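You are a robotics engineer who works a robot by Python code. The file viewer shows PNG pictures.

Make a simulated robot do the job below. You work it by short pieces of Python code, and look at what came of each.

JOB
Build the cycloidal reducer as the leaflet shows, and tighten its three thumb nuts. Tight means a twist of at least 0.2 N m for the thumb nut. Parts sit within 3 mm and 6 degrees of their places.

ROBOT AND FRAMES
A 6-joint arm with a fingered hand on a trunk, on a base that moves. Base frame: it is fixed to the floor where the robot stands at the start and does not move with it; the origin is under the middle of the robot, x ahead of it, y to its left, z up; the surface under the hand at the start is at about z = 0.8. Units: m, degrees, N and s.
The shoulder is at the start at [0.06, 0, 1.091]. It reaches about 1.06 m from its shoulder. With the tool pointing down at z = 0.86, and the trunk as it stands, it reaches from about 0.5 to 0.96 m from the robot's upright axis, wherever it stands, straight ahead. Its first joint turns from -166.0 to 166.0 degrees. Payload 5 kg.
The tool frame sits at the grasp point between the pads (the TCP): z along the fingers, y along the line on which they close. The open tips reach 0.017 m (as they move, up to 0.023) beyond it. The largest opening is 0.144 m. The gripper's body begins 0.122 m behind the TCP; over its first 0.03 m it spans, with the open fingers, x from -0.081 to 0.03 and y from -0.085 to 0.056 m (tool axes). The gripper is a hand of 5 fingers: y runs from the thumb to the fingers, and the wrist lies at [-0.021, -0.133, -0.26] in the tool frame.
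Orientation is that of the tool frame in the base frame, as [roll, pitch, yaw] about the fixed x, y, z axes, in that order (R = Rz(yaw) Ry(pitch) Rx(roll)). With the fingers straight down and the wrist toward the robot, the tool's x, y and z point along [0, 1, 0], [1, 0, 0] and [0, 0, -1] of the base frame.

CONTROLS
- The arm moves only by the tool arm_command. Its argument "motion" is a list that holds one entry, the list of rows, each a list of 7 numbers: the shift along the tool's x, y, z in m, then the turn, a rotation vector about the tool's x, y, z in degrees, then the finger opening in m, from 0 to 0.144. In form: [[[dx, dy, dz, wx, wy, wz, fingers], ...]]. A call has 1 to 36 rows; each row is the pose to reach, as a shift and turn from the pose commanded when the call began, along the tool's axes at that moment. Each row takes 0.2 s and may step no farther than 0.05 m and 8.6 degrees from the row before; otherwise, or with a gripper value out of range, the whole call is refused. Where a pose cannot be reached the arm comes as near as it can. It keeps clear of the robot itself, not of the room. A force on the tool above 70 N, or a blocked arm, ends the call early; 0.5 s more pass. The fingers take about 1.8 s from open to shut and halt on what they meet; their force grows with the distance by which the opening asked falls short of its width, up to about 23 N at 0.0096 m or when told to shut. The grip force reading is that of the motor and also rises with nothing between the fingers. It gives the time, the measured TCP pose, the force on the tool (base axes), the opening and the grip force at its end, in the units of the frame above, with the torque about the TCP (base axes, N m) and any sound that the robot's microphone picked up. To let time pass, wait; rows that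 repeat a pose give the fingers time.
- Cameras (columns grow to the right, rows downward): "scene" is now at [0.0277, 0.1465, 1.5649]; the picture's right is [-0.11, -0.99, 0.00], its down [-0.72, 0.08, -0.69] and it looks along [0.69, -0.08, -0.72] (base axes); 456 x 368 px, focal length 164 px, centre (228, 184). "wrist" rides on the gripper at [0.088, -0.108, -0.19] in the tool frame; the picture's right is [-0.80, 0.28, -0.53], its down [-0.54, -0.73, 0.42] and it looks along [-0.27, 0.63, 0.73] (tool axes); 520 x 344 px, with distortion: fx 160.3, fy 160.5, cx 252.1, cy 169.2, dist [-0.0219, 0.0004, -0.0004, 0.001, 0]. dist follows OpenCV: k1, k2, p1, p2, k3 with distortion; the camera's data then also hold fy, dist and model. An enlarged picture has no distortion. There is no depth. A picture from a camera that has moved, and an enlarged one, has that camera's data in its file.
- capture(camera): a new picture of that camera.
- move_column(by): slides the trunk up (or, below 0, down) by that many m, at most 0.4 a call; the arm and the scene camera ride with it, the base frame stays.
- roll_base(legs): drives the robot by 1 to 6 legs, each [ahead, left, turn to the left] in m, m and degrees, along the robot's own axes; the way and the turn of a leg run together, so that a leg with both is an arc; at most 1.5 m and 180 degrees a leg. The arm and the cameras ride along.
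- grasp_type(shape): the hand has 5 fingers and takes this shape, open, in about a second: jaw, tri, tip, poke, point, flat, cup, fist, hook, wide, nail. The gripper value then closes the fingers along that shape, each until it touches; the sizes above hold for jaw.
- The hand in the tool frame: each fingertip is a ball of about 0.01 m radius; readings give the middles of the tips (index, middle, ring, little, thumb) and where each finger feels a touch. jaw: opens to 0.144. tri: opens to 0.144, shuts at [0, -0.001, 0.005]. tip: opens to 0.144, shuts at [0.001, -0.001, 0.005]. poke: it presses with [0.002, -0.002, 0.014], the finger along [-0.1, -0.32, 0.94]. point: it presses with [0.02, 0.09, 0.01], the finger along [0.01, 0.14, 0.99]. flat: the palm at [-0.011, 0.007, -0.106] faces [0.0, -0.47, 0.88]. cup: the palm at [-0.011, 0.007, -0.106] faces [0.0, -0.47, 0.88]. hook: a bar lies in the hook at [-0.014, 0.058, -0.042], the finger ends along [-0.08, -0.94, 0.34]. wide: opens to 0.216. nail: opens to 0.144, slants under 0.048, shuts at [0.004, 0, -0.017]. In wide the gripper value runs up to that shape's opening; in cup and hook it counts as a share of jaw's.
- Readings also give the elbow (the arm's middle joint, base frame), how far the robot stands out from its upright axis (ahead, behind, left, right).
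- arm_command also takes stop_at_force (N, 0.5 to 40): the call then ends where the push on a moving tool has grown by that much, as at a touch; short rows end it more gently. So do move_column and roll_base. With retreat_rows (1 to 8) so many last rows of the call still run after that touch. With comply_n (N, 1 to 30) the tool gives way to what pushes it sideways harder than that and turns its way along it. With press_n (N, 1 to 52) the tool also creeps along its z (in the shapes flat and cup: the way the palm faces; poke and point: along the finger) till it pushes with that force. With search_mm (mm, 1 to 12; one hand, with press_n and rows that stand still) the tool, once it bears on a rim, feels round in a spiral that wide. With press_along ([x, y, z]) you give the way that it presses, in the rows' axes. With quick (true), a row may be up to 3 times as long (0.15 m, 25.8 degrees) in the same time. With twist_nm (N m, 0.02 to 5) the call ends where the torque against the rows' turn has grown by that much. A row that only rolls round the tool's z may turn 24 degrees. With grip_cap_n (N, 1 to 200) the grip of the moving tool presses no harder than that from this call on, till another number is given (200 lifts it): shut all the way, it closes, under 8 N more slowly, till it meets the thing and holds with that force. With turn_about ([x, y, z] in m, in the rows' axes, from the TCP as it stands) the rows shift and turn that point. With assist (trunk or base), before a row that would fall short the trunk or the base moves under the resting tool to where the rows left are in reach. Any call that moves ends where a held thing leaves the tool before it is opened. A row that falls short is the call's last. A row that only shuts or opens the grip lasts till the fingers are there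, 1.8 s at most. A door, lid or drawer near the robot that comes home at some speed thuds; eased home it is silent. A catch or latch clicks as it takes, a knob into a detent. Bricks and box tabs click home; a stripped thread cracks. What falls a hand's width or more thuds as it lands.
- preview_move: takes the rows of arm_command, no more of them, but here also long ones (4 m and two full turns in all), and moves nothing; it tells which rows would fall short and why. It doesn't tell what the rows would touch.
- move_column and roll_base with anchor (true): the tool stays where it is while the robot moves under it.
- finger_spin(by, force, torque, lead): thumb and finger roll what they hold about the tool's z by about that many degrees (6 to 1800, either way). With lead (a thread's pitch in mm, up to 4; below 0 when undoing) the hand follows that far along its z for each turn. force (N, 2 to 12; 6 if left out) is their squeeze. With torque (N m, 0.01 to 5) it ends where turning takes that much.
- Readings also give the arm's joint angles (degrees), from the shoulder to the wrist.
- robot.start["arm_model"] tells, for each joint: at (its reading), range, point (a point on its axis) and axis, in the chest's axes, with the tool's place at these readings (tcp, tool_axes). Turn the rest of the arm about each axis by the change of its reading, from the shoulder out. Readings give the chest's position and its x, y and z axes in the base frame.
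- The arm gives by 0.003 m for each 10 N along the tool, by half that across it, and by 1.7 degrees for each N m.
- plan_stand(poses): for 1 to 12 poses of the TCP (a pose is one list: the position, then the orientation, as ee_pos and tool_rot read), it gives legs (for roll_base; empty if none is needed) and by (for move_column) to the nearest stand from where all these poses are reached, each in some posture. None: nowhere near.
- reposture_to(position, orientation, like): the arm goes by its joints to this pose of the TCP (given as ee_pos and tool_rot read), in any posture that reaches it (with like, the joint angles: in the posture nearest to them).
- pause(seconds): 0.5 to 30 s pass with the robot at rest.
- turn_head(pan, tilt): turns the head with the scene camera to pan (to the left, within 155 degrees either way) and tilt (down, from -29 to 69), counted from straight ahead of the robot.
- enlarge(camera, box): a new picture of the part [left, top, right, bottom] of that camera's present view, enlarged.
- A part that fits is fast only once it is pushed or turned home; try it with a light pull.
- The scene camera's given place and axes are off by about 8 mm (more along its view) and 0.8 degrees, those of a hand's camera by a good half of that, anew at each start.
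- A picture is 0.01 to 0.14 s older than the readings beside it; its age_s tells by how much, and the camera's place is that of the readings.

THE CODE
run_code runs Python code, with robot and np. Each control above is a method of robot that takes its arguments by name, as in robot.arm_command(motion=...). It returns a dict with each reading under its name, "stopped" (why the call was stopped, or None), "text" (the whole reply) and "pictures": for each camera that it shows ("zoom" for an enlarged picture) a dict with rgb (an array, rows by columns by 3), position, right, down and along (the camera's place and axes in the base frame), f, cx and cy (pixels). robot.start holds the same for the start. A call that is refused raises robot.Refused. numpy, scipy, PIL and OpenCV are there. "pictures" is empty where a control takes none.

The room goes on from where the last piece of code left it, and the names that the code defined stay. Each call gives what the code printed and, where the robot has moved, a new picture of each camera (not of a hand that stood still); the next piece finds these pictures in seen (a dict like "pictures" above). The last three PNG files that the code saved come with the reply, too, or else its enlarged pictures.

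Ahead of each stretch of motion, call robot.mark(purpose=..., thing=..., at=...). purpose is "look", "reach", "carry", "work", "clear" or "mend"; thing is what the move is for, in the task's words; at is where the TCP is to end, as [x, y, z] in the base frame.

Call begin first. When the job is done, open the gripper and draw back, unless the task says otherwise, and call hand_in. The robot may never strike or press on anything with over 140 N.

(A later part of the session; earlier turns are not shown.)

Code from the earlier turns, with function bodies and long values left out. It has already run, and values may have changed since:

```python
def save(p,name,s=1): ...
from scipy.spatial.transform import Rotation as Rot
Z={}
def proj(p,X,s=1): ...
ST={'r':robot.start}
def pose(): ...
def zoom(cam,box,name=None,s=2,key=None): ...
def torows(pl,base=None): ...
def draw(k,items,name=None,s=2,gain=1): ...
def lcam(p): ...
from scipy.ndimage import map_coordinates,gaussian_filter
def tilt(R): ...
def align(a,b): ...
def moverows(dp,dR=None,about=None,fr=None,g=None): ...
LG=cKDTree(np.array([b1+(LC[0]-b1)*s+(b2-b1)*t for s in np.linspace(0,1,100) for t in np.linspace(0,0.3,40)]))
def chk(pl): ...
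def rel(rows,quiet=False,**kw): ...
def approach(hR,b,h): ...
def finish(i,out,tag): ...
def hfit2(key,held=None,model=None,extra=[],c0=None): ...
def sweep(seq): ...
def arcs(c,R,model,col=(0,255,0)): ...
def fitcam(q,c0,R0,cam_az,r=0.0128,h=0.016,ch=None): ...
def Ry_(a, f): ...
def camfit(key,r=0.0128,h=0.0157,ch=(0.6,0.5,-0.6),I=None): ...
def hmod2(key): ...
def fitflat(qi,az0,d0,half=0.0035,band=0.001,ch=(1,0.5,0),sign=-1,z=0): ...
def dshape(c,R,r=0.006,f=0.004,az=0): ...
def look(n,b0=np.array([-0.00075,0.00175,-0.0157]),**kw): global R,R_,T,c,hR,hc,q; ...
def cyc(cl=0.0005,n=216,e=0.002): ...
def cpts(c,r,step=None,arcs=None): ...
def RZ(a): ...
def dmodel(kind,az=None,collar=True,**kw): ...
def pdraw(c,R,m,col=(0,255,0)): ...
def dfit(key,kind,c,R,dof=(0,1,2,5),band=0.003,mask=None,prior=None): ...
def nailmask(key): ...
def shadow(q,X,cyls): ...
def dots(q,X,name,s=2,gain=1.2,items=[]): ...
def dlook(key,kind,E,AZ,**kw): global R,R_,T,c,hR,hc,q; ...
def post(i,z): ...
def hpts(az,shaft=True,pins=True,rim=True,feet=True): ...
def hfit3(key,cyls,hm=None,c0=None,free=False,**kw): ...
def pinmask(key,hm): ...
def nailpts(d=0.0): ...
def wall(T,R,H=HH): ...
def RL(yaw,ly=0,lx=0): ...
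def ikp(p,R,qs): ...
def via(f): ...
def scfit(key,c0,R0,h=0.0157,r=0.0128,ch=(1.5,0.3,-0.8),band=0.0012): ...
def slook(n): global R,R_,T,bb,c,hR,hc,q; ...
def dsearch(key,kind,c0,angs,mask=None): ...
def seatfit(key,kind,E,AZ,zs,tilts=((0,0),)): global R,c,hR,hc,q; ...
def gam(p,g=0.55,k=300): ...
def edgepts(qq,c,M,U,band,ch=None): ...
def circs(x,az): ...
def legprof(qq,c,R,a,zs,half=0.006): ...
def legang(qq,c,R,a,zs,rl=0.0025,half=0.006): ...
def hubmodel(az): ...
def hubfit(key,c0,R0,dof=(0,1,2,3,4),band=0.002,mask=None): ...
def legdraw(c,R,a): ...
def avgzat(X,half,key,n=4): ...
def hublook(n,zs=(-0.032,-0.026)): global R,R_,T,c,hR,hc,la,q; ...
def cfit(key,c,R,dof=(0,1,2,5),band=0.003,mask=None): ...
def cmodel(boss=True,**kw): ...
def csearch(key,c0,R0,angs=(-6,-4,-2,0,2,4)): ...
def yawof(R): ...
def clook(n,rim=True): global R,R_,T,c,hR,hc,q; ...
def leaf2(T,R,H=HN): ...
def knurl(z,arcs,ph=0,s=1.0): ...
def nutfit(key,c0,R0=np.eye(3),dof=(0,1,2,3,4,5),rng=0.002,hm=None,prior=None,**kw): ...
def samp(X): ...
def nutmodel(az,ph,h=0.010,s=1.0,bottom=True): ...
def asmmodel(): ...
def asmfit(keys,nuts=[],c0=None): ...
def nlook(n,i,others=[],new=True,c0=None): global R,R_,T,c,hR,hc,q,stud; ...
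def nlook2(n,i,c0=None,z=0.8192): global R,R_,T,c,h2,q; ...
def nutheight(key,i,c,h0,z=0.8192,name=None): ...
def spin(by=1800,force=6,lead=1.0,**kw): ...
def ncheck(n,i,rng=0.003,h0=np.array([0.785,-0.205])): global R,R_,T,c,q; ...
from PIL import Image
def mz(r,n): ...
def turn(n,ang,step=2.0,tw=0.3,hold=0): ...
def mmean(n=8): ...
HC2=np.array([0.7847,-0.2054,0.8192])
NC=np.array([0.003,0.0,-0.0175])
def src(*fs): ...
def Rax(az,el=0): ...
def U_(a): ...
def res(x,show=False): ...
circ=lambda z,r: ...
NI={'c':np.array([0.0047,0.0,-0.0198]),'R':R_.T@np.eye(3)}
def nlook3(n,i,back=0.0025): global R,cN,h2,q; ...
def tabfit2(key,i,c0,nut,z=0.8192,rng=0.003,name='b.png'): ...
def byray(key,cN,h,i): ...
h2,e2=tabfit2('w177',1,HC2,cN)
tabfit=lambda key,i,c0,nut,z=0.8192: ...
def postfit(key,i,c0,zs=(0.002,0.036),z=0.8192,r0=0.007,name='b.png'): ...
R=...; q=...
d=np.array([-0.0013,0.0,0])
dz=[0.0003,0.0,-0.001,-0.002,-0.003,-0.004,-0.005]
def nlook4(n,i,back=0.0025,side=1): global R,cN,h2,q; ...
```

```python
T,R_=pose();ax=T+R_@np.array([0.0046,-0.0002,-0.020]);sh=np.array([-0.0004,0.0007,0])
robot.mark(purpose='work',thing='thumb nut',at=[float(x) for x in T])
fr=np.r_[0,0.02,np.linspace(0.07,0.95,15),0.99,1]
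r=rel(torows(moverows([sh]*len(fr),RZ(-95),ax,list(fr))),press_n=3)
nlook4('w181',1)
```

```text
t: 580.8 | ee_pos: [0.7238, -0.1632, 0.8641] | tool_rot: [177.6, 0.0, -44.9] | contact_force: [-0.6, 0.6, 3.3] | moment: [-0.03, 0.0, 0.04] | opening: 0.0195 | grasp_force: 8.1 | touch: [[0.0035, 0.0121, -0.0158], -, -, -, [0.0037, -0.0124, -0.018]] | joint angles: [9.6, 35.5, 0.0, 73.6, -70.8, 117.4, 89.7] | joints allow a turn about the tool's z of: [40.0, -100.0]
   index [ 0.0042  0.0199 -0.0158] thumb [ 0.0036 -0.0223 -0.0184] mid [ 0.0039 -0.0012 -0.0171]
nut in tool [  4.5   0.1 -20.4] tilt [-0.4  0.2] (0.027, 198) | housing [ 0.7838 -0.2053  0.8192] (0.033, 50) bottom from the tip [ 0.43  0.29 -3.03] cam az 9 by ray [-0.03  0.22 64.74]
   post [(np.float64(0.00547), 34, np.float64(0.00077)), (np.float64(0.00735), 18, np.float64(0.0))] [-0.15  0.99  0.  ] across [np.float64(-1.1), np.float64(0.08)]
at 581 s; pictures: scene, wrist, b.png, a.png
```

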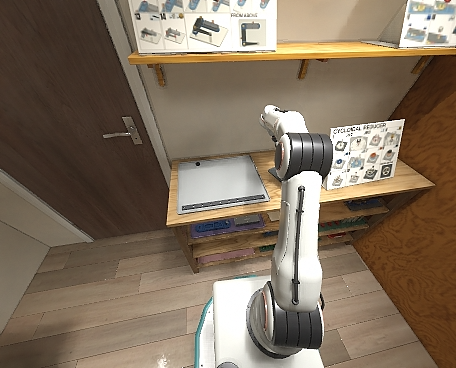

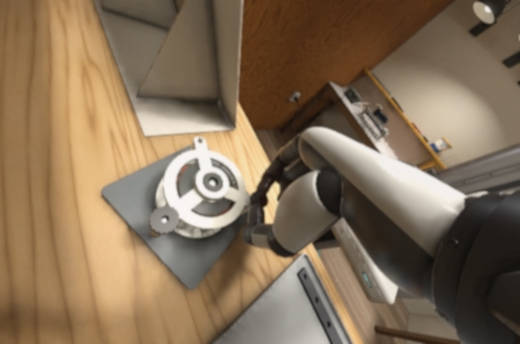

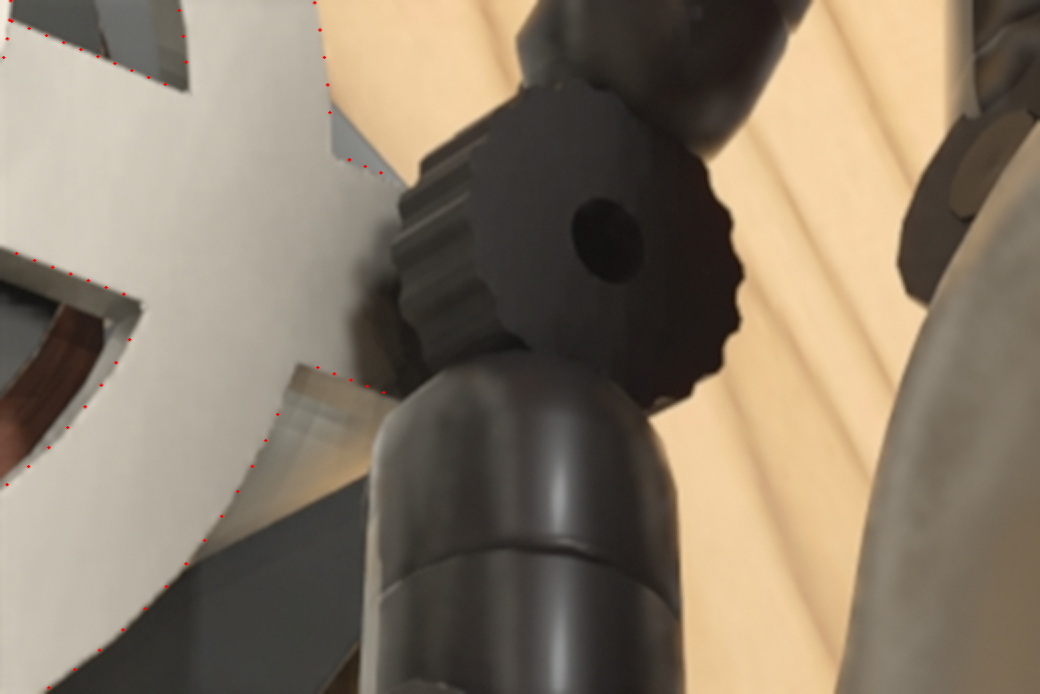

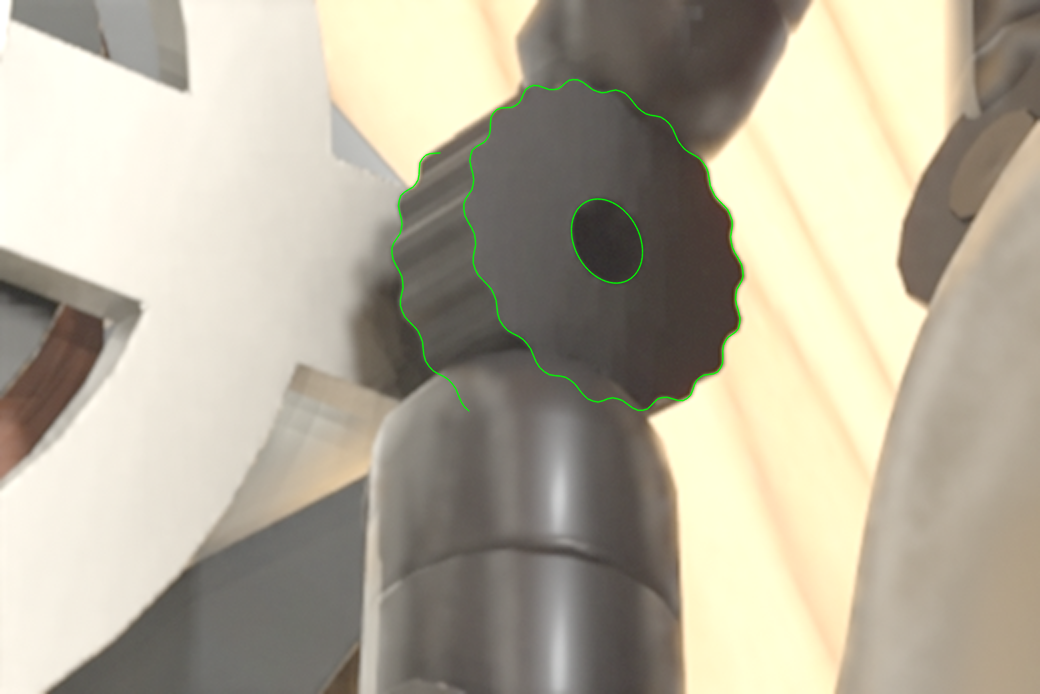

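```python
ph0=None
r=spin(by=480,force=6,lead=1.0)
def ncheck2(n,i,back=0.0025):
    global cN,h2,q,R
    T,R_=pose();avgzat(T,28,n,3);q,c,R,e,m=nutfit(n,T+R_@NC,rng=0.003)
    dn=q['position']-c;dn/=np.linalg.norm(dn);cN=c+back*dn;h2,e2=tabfit2(n,i,HC2,cN,name='a.png')
    print('nut in tool',(R_.T@(cN-T)*1000).round(1),'tilt',tilt(R).round(1),'knurl',round((yawof(R)+np.degrees(np.arctan2(*m[1][0][np.argmax(np.hypot(*m[1][0][:10,:2].T)),1::-1])))%20,1),e,'| housing',h2,e2,'by ray',byray(n,cN,h2,i))
NC=np.array([0.0035,0.001,-0.0185]);ncheck2('w182',1)
```

```text
t: 607.2 | ee_pos: [0.7243, -0.1623, 0.8599] | tool_rot: [177.5, 0.2, -44.9] | contact_force: [-0.2, -0.3, -0.6] | moment: [0.01, 0.0, 0.02] | opening: 0.0261 | grasp_force: 0.2 | joint angles: [9.7, 35.7, 0.0, 73.7, -70.6, 117.2, 89.8] | fingers rolled: 478.0 | strokes: 13
   index [ 0.0083  0.0238 -0.0147] thumb [-0.0012 -0.025  -0.017 ] mid [ 0.0036 -0.0006 -0.0158]
nut in tool [  4.6   0.  -21.8] tilt [-0.4 -0.1] knurl 9.0 (0.026, 246) | housing [ 0.7851 -0.2043  0.8192] (0.04, 57) by ray [-0.03  0.19 62.64]
at 607 s; pictures: scene, wrist, a.png
```

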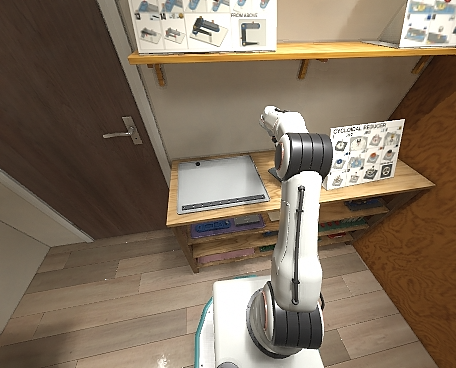

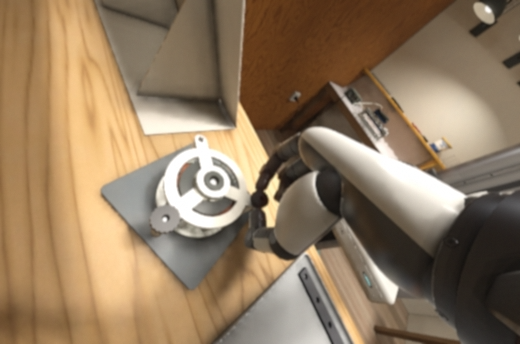

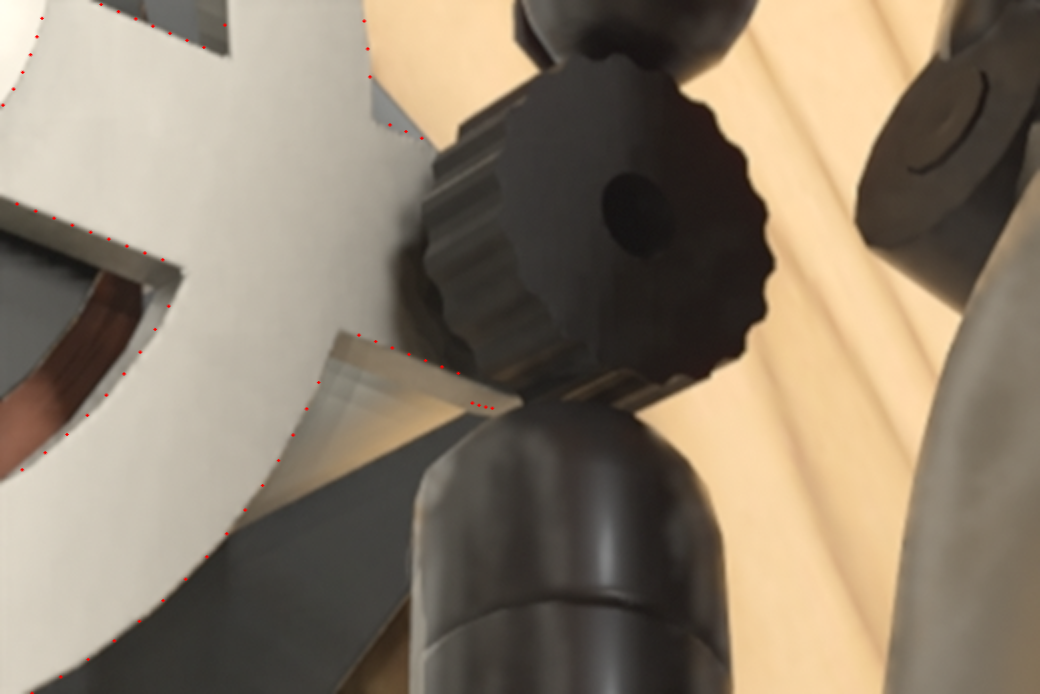

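```python
r=spin(by=680,force=6,lead=0.25,torque=0.05)
NC=np.array([0.0035,0.001,-0.0185]);ncheck2('w183',1)
```

```text
t: 635.4 | ee_pos: [0.7243, -0.1623, 0.86] | tool_rot: [177.5, 0.2, -44.8] | contact_force: [0.0, -0.2, -0.4] | mean force: [-0.48, -0.02, 0.18] | moment: [0.0, -0.04, -0.03] | opening: 0.0283 | grasp_force: 0.1 | joint angles: [9.7, 35.7, 0.0, 73.7, -70.6, 117.1, 89.8] | fingers rolled: 506.0 | strokes: 13 | stopped: the twist at the wrist rose to the torque asked for
   index [ 0.0037  0.0245 -0.0157] thumb [ 0.002  -0.0268 -0.0178] mid [ 0.0029 -0.0011 -0.0168]
nut in tool [  4.5   0.  -19.8] tilt [-0.4  0.1] knurl 11.8 (0.027, 245) | housing [ 0.7851 -0.2044  0.8192] (0.035, 52) by ray [-0.04  0.29 60.86]
at 635 s; pictures: scene, wrist, a.png
```

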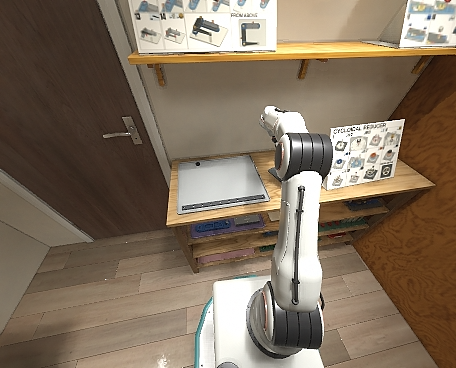

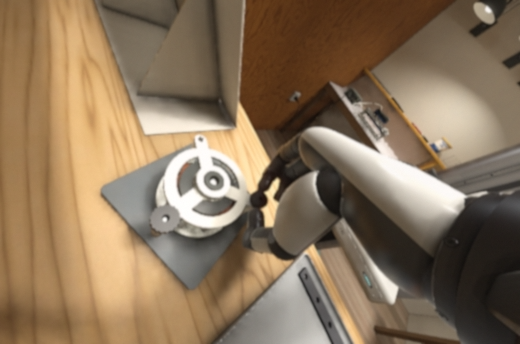

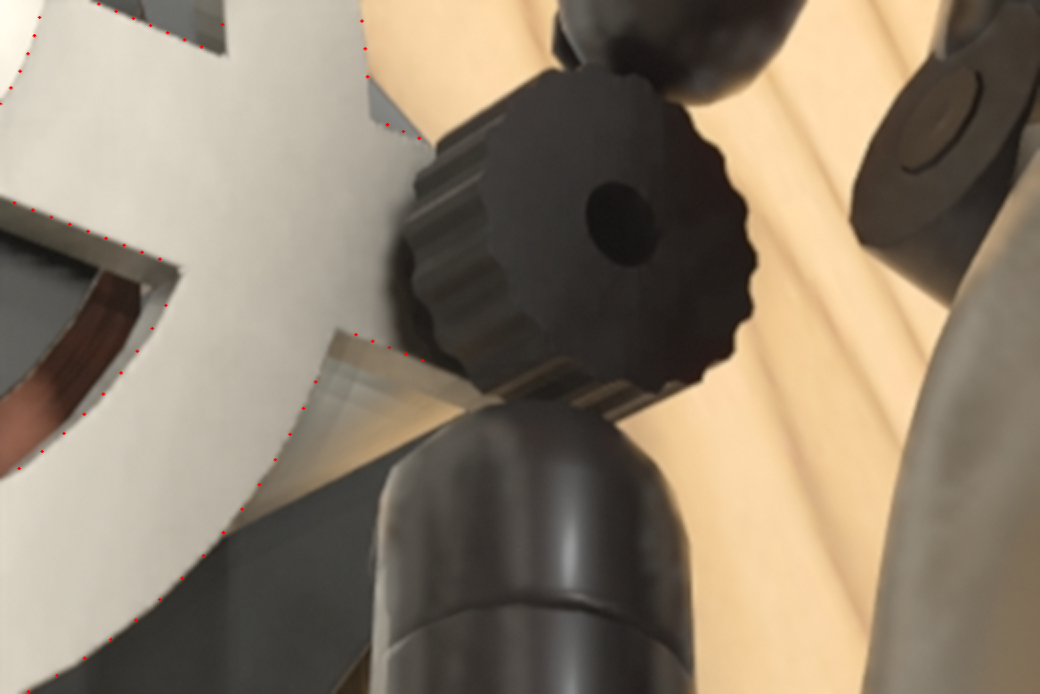

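```python
r=spin(by=280,force=7,lead=0.25,torque=0.07)
ncheck2('w184',1)
```

```text
t: 640.8 | ee_pos: [0.7244, -0.1623, 0.8599] | tool_rot: [177.5, 0.2, -44.8] | contact_force: [-0.7, 0.6, 0.6] | mean force: [-1.15, -0.56, 0.13] | moment: [0.03, 0.01, 0.0] | opening: 0.0286 | grasp_force: 0.0 | joint angles: [9.7, 35.7, 0.0, 73.7, -70.6, 117.1, 89.8] | fingers rolled: 35.0 | strokes: 1 | stopped: the twist at the wrist rose to the torque asked for
   index [ 0.0037  0.0245 -0.0157] thumb [ 0.0037 -0.029  -0.0183] mid [ 0.0037 -0.0023 -0.017 ]
nut in tool [  4.7  -0.2 -20.3] tilt [-0.6  0.1] knurl 2.5 (0.027, 251) | housing [ 0.7852 -0.2043  0.8192] (0.043, 52) by ray [-0.04  0.26 60.82]
at 641 s; pictures: scene, wrist, a.png
```

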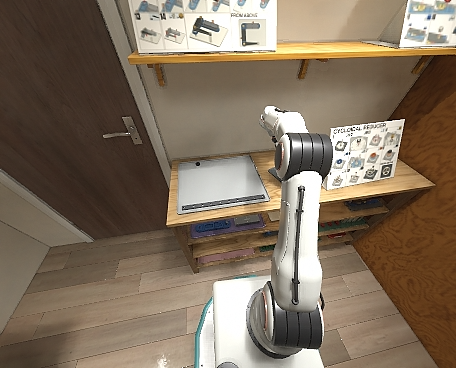

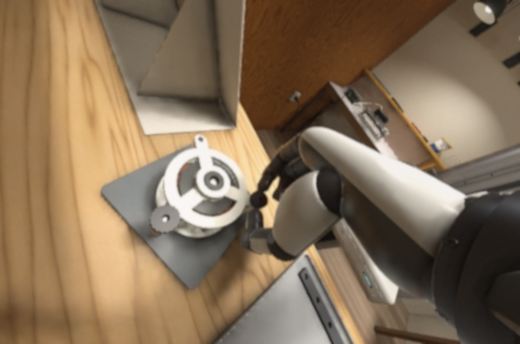

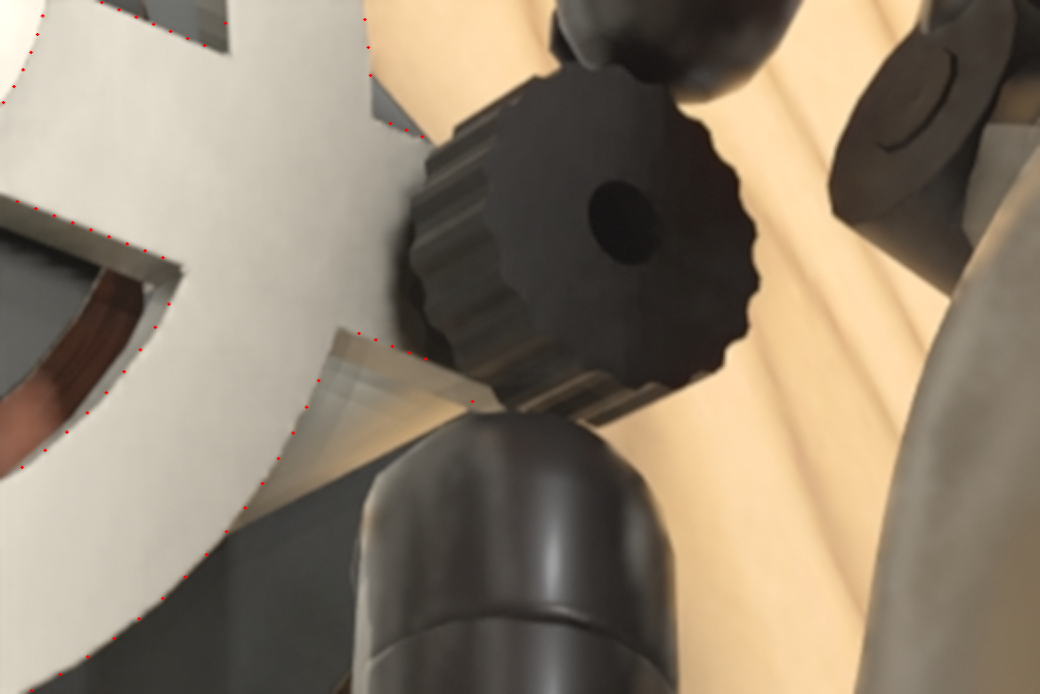

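```python
def windback(n,yaw,tin=(0.004,-0.0005,-0.0196),g=0.034,lx=2.6):
    T,R_=pose();Rn=RL(yaw,0,lx);dR=Rn@R_.T;P=n-Rn@np.array(tin);P0=n+dR@(T-n);a=np.degrees(np.linalg.norm(Rot.from_matrix(dR).as_rotvec()))
    k=int(np.ceil(a/7.5))+1;fr=np.r_[0.0,np.linspace(0,1,k+1)[1:]] if a>1 else np.array([1.0])
    return moverows([(P-P0)*min(1,0.5+2*f) for f in fr],dR,n,list(fr),g=g)
NB=cN.copy();pl=windback(NB,-2);chk(pl)
robot.mark(purpose='work',thing='thumb nut',at=[float(x) for x in pl[-1][0]])
r=rel(torows(pl+[(pl[-1][0],pl[-1][1],0.0)]),grip_cap_n=22)
ncheck2('w185',1);NB=cN.copy()
```

```text
n 8 end [  9.  19.  99. -66.  76.  83.   0.] j4max 99.0 j6min 76.0 step 6.0 leaflet 111
t: 644.3 | ee_pos: [0.7244, -0.1675, 0.8595] | tool_rot: [177.7, -0.2, -2.2] | contact_force: [-1.3, -1.4, -0.9] | moment: [0.0, -0.01, -0.07] | opening: 0.0186 | grasp_force: 21.9 | touch: [[0.0053, 0.0115, -0.0156], -, -, -, [0.0034, -0.015, -0.0182]] | joint angles: [9.0, 18.7, 0.0, 99.2, -65.5, 76.0, 82.7] | joints allow a turn about the tool's z of: [100.0, -60.0]
   index [ 0.0052  0.0183 -0.0159] thumb [ 0.0029 -0.0224 -0.0178] mid [ 0.004  -0.002  -0.0169]
nut in tool [  4.7  -1.7 -20.5] tilt [-0.3 -0.6] knurl 3.4 (0.025, 188) | housing [ 0.7861 -0.2049  0.8192] (0.045, 25) by ray [-0.44  0.36 60.42]
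at 644 s; pictures: scene, wrist, a.png
```

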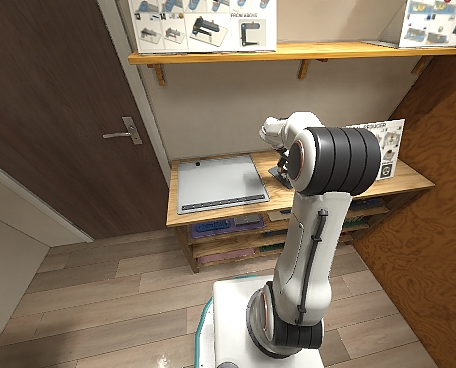

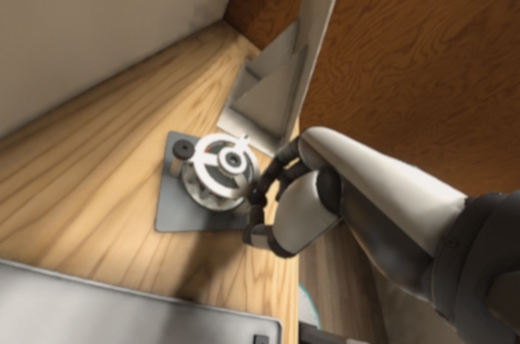

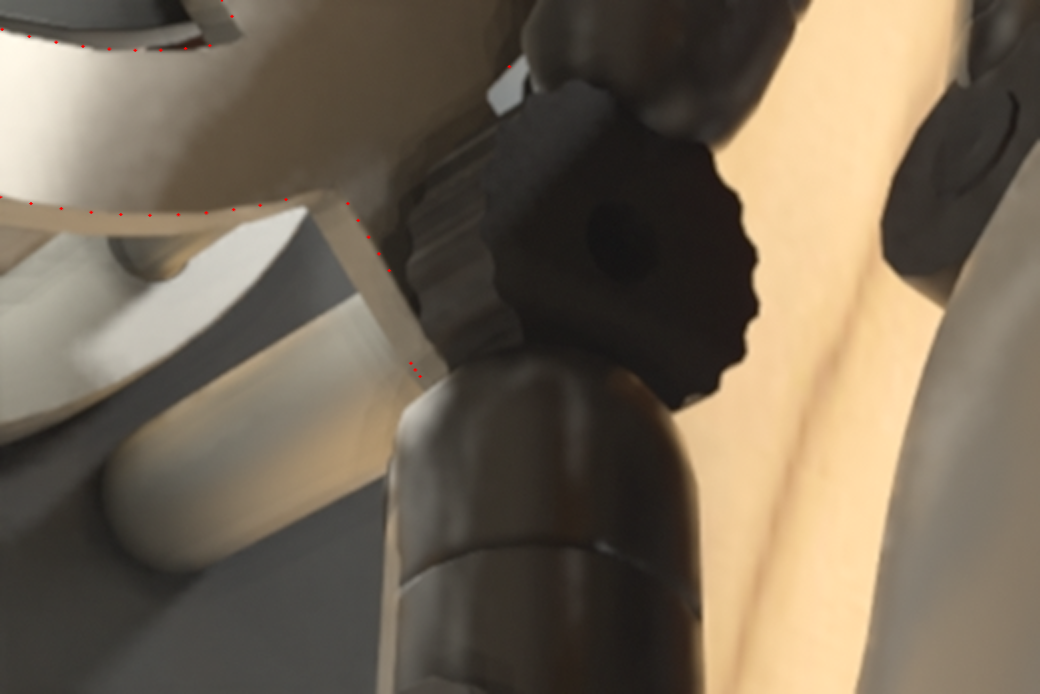

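```python
T,R_=pose();NB=T+R_@np.array([0.0041,-0.0015,-0.0203])
r=turn(NB,62,step=3,tw=0.35)
ncheck2('w186',1)
```

```text
t: 649.5 | ee_pos: [0.7245, -0.1653, 0.8601] | tool_rot: [177.3, -0.5, -42.1] | contact_force: [-1.3, -1.7, -0.2] | moment: [-0.04, 0.0, 0.24] | opening: 0.0177 | grasp_force: 21.8 | touch: [[0.0022, 0.0106, -0.016], -, -, -, [0.0041, -0.0139, -0.0182]] | joint angles: [9.4, 34.3, 0.0, 75.9, -70.2, 113.8, 90.6] | joints allow a turn about the tool's z of: [50.0, -100.0] | stopped in row 15: the torque grew by the amount asked; the commanded pose is now the measured one
   index [ 0.0042  0.0182 -0.0162] thumb [ 0.0018 -0.0216 -0.0194] mid [ 0.003  -0.0017 -0.0178]
turned 39.9 Mz 0.247 stopped: stopped in row 15: the torque grew by the amount asked; the commanded pose is now the measured one
nut in tool [  3.4  -1.3 -19.8] tilt [-0.3  0.2] knurl 4.9 (0.027, 188) | housing [ 0.7852 -0.2053  0.8192] (0.031, 58) by ray [-0.06  0.31 60.71]
at 650 s; pictures: scene, wrist, a.png
```

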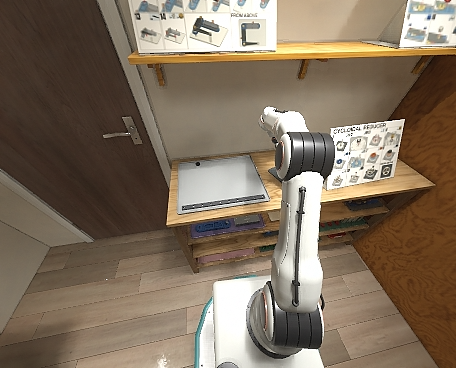

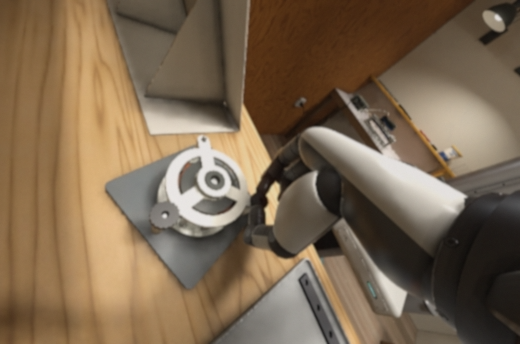

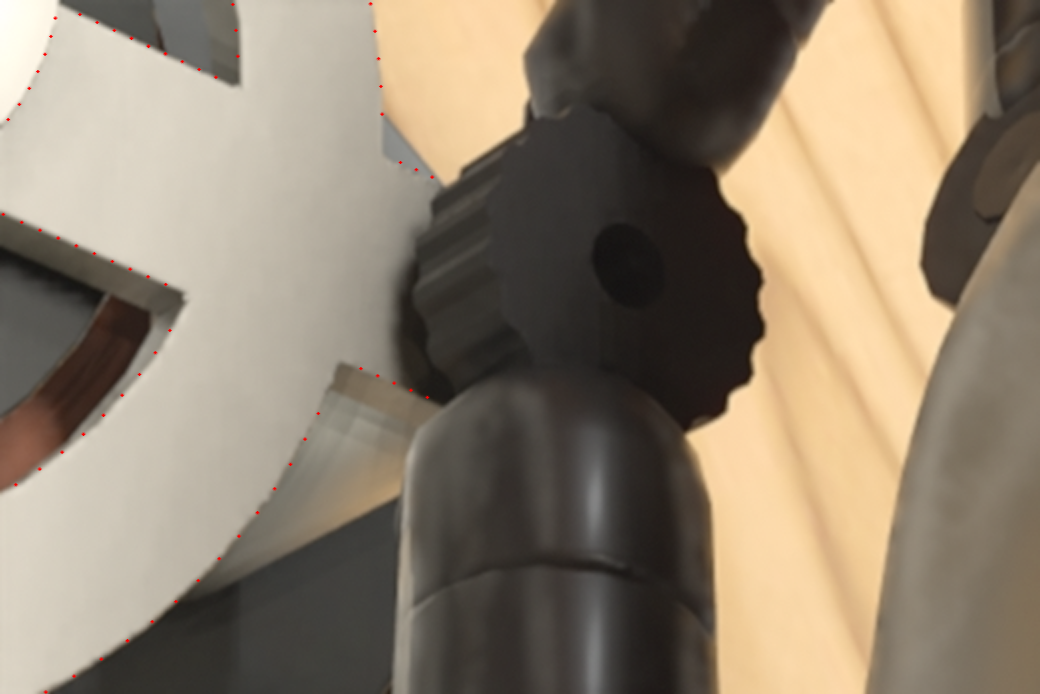

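```python
T,R_=pose();NB=T+R_@np.array([0.0033,-0.0015,-0.02])
r=turn(NB,14,step=2.4,tw=0.15)
ncheck2('w187',1)
```

```text
t: 651.4 | ee_pos: [0.7242, -0.1631, 0.8601] | tool_rot: [177.7, -0.5, -56.7] | contact_force: [-7.1, 6.1, 0.5] | moment: [-0.15, -0.06, 0.2] | opening: 0.0181 | grasp_force: 22.1 | touch: [[0.005, 0.0109, -0.0155], -, -, -, [0.0037, -0.0145, -0.0192]] | joint angles: [10.8, 39.8, 0.0, 67.1, -72.5, 127.4, 92.0] | joints allow a turn about the tool's z of: [30.0, -110.0]
   index [ 0.0042  0.0182 -0.0162] thumb [ 0.0032 -0.022  -0.0188] mid [ 0.0037 -0.0019 -0.0175]
turned 14.6 Mz 0.192 stopped: None
nut in tool [  5.9  -1.5 -20.8] tilt [-0.5  0.7] knurl 3.9 (0.025, 188) | housing [ 0.7853 -0.206   0.8192] (0.032, 54) by ray [ 0.01  0.21 60.87]
at 651 s; pictures: scene, wrist, a.png
```

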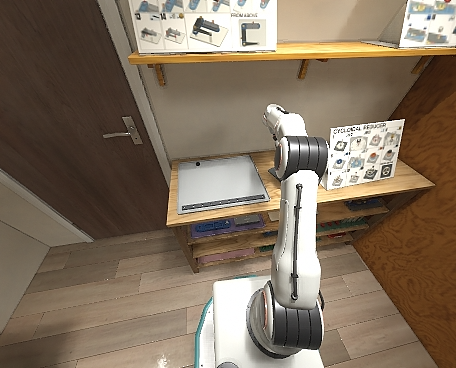

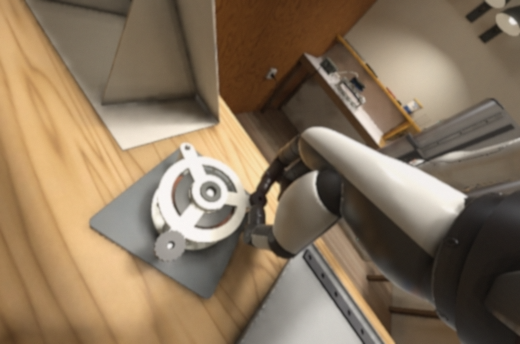

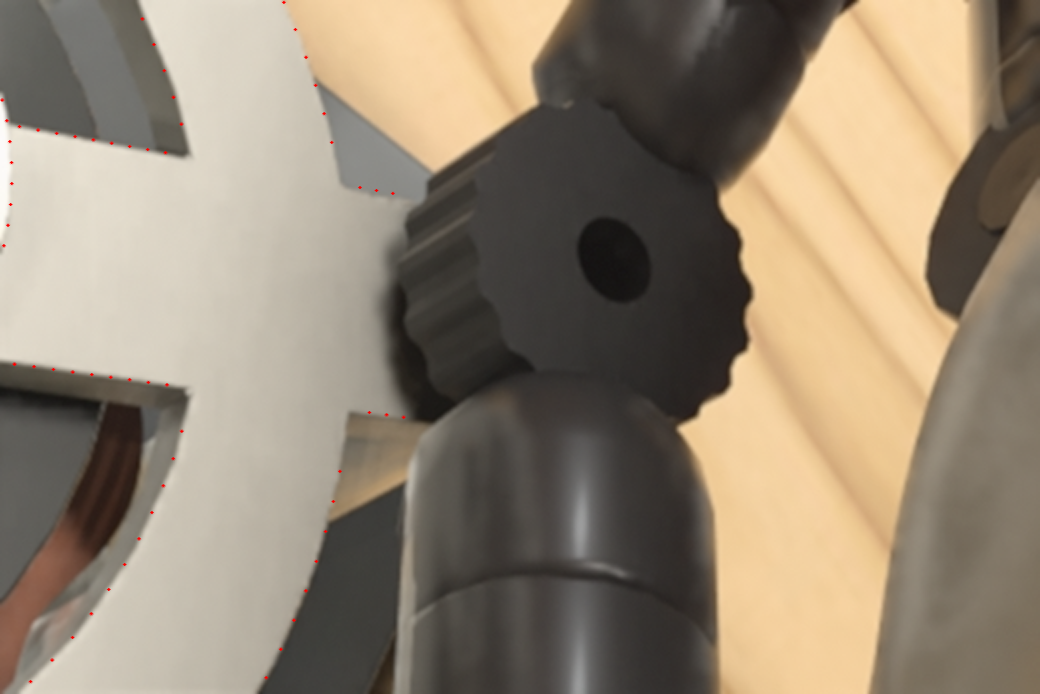

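```python
print(ST['r']['t'] if 't' in ST['r'] else '',ST['r']['ee_pos'],ST['r']['tool_rot'])
T,R_=pose();NB=T+R_@np.array([0.0055,-0.0015,-0.0205]);sh=R_@np.array([0.0019,0,0])
fr=[0,0.25,0.5,0.75,1,1,1]
r=rel(torows(moverows([sh*f for f in(0.6,1,1,1,1,1,1)],RZ(-6),NB,fr)));print('Mz',mz(r,NB))
ncheck2('w188',1)
```

```text
651.4 [0.7242, -0.1631, 0.8601] [177.7, -0.5, -56.7]
t: 652.9 | ee_pos: [0.725, -0.1634, 0.8607] | tool_rot: [177.3, -0.6, -62.8] | contact_force: [-4.5, 2.9, 0.4] | mean force: [-4.23, 3.05, 0.42] | moment: [-0.06, -0.1, 0.13] | opening: 0.017 | grasp_force: 21.9 | touch: [[0.0044, 0.0107, -0.0156], -, -, -, [0.005, -0.0148, -0.0174]] | joint angles: [11.7, 42.5, 0.0, 62.6, -74.7, 134.1, 91.4] | joints allow a turn about the tool's z of: [20.0, -120.0]
   index [ 0.0043  0.0179 -0.0148] thumb [ 0.0053 -0.0229 -0.0188] mid [ 0.0048 -0.0025 -0.0168]
Mz 0.131
nut in tool [  3.6  -1.1 -19.7] tilt [-0.3  0.6] knurl 2.5 (0.024, 179) | housing [ 0.7847 -0.2048  0.8192] (0.047, 51) by ray [ 0.02  0.15 60.85]
at 653 s; pictures: scene, wrist, a.png
```

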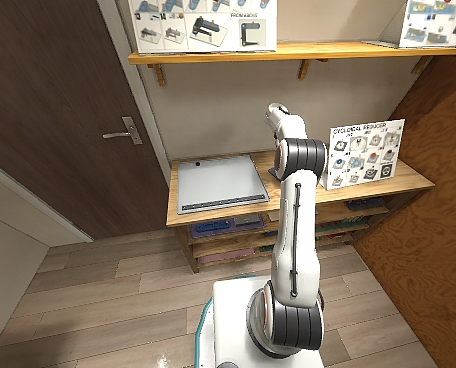

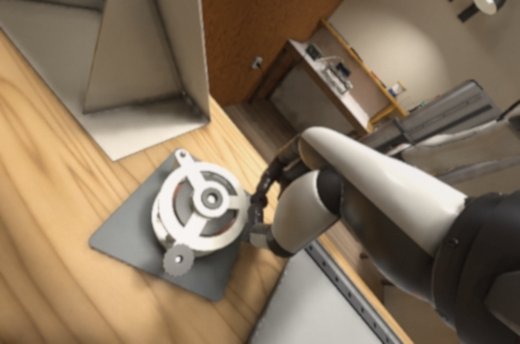

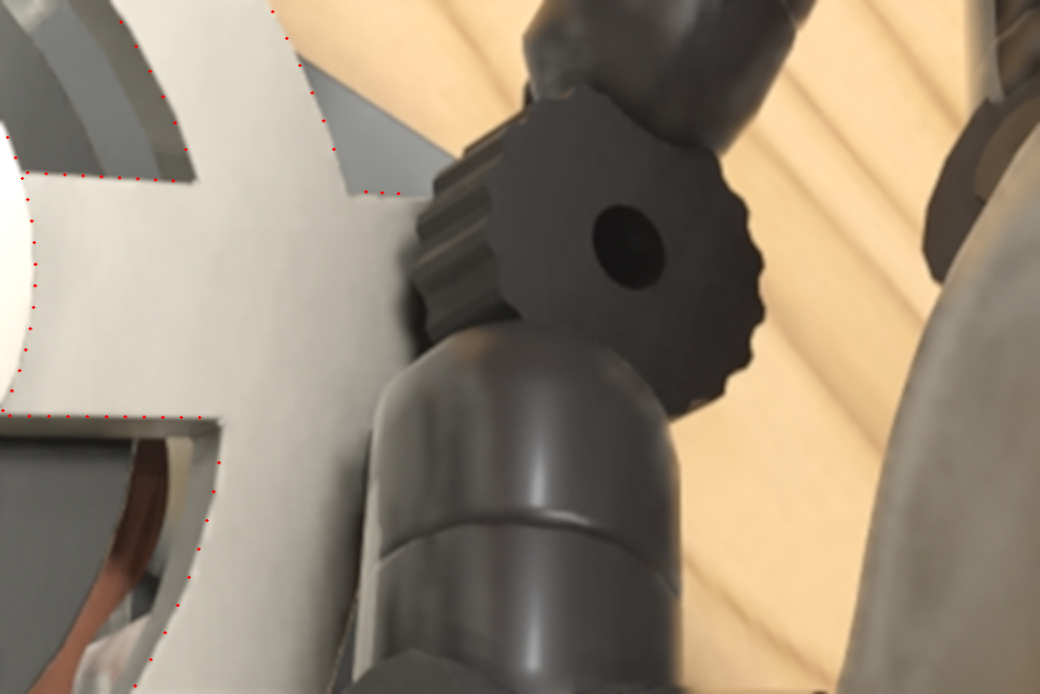

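```python
NB=cN.copy();T,R_=pose()
r=rel([[0,0,0,0,0,0,0.034]],quiet=True)
pl=windback(NB,-16,tin=(0.0039,-0.0014,-0.0218))
# sink only once the thumb is off the ring
P1=pl[-1][0];n_=len(pl);pl=[(np.r_[p[:2],T[2]+(P1[2]-T[2])*np.clip((i+1)/n_*2-0.8,0,1)],R,g) for i,(p,R,g) in enumerate(pl)];chk(pl)
robot.mark(purpose='work',thing='thumb nut',at=[float(x) for x in P1])
r=rel(torows(pl+[(pl[-1][0],pl[-1][1],0.0)]),grip_cap_n=30)
NC=np.array([0.003,0.0,-0.0198]);ncheck2('w189',1);print('Mz',mz(r,cN))
```

```text
n 9 end [  8.  24.  92. -67.  89.  86.   0.] j4max 92.0 j6min 89.0 step 6.0 leaflet 110
t: 659.1 | ee_pos: [0.7258, -0.1687, 0.8599] | tool_rot: [177.7, -0.1, -16.2] | contact_force: [0.4, 0.4, -0.6] | moment: [0.04, 0.02, -0.05] | opening: 0.0177 | grasp_force: 18.6 | touch: [[0.0033, 0.0096, -0.0152], -, -, -, [0.0025, -0.0152, -0.0174]] | joint angles: [8.5, 24.3, 0.0, 91.4, -66.8, 89.1, 86.2] | joints allow a turn about the tool's z of: [80.0, -70.0]
   index [ 0.0054  0.0165 -0.0163] thumb [ 0.0025 -0.0248 -0.0181] mid [ 0.004  -0.0041 -0.0172]
nut in tool [  2.5  -2.5 -22.2] tilt [-0.8  0.2] knurl 2.2 (0.02, 207) | housing [ 0.7849 -0.207   0.8192] (0.035, 39) by ray [-0.47  0.64 60.84]
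Mz -0.05
at 659 s; pictures: scene, wrist, a.png
```

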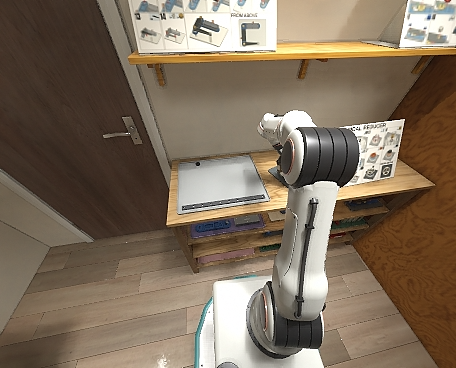

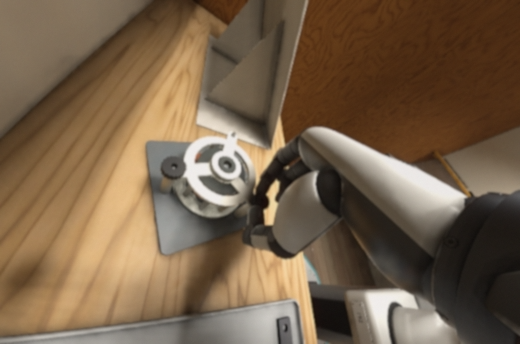

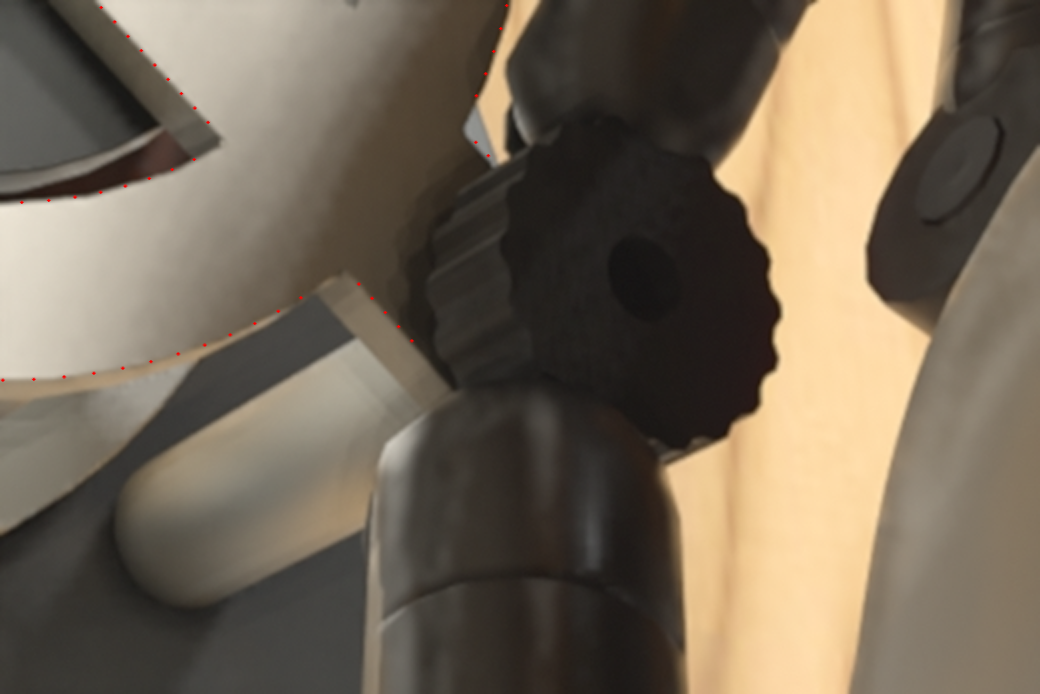

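```python
T,R_=pose();NB=T+R_@np.array([0.0027,-0.0026,-0.022])
r=turn(NB,34,step=2,tw=0.45,hold=2)
ncheck2('w190',1)
```

```text
t: 665.1 | ee_pos: [0.7242, -0.1662, 0.859] | tool_rot: [177.5, -0.2, -49.4] | contact_force: [2.6, -1.3, 0.0] | mean force: [2.24, -0.85, 0.03] | moment: [0.09, 0.04, 0.26] | opening: 0.0172 | grasp_force: 23.0 | touch: [[0.0041, 0.0101, -0.0159], -, -, -, [0.0067, -0.0149, -0.0154]] | joint angles: [10.3, 37.5, 0.0, 71.1, -71.2, 120.6, 90.9] | joints allow a turn about the tool's z of: [40.0, -110.0]
   index [ 0.0063  0.0157 -0.0159] thumb [ 0.0059 -0.023  -0.0196] mid [ 0.0061 -0.0037 -0.0178]
turned 33.2 Mz 0.267 stopped: None
nut in tool [  1.6  -2.  -21.7] tilt [-0.4  0.1] knurl 2.3 (0.018, 174) | housing [ 0.7836 -0.2048  0.8192] (0.024, 54) by ray [-0.01  0.24 60.87]
at 665 s; pictures: scene, wrist, a.png
```

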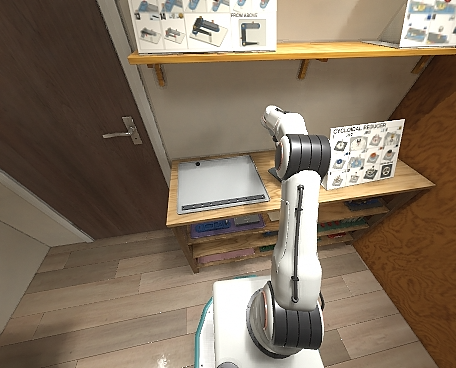

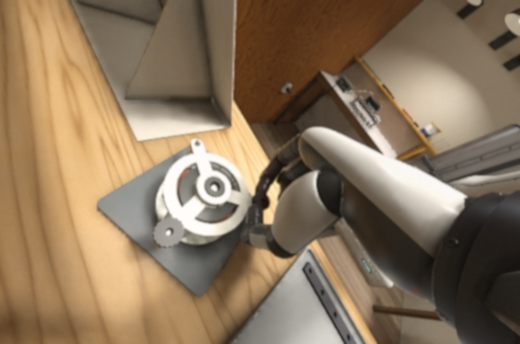

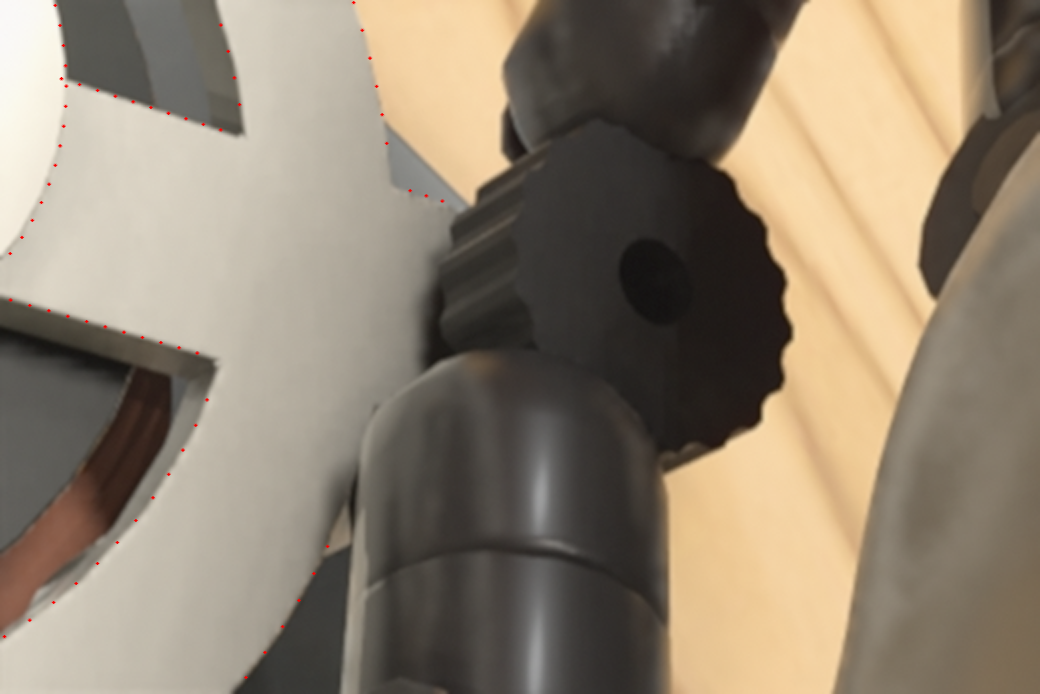

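```python
print(LG.data.shape,LG.data.min(0),LG.data.max(0));D=LG.data;edge=D[np.argsort(-D[:,1])[:1]];print(edge)
for z in(0.81,0.85,0.9,0.95,1.0,1.05,1.068):
    k=np.abs(D[:,2]-z)<0.004;print(z,D[k][np.argmax(D[k][:,1])].round(3),D[k][np.argmin(D[k][:,0])].round(3))
zoom('wrist',[60,0,330,178],'a.png',2,'w191l')
for k in('w117l','w118l','s118l','s117l'):print(k,Z[k]['position'])
ims=[np.asarray(Z[k]['rgb']).astype('uint8') for k in('w117l','w118l')];Image.fromarray(np.concatenate(ims,1)).resize((2080,ims[0].shape[0]*2)).save('b.png');save(Z['s118l'],'c.png',2)
```

```text
(4000, 3) [ 0.6519 -0.481   0.802 ] [ 0.8018 -0.3258  1.0686]
[[ 0.7874 -0.3258  1.0686]]
0.81 [ 0.657 -0.356  0.813] [ 0.655 -0.357  0.807]
0.85 [ 0.678 -0.351  0.853] [ 0.675 -0.352  0.848]
0.9 [ 0.703 -0.346  0.902] [ 0.7   -0.346  0.896]
0.95 [ 0.729 -0.34   0.953] [ 0.726 -0.34   0.947]
1.0 [ 0.755 -0.333  1.004] [ 0.752 -0.334  0.999]
1.05 [ 0.779 -0.328  1.052] [ 0.776 -0.328  1.047]
1.068 [ 0.787 -0.326  1.069] [ 0.786 -0.326  1.066]
w117l [ 0.8116 -0.0628  1.0869]
w118l [0.9275 0.3516 1.0025]
s118l [0.1504 0.2077 1.4246]
s117l [0.1498 0.2059 1.4247]
at 665 s; pictures: a.png, c.png
```

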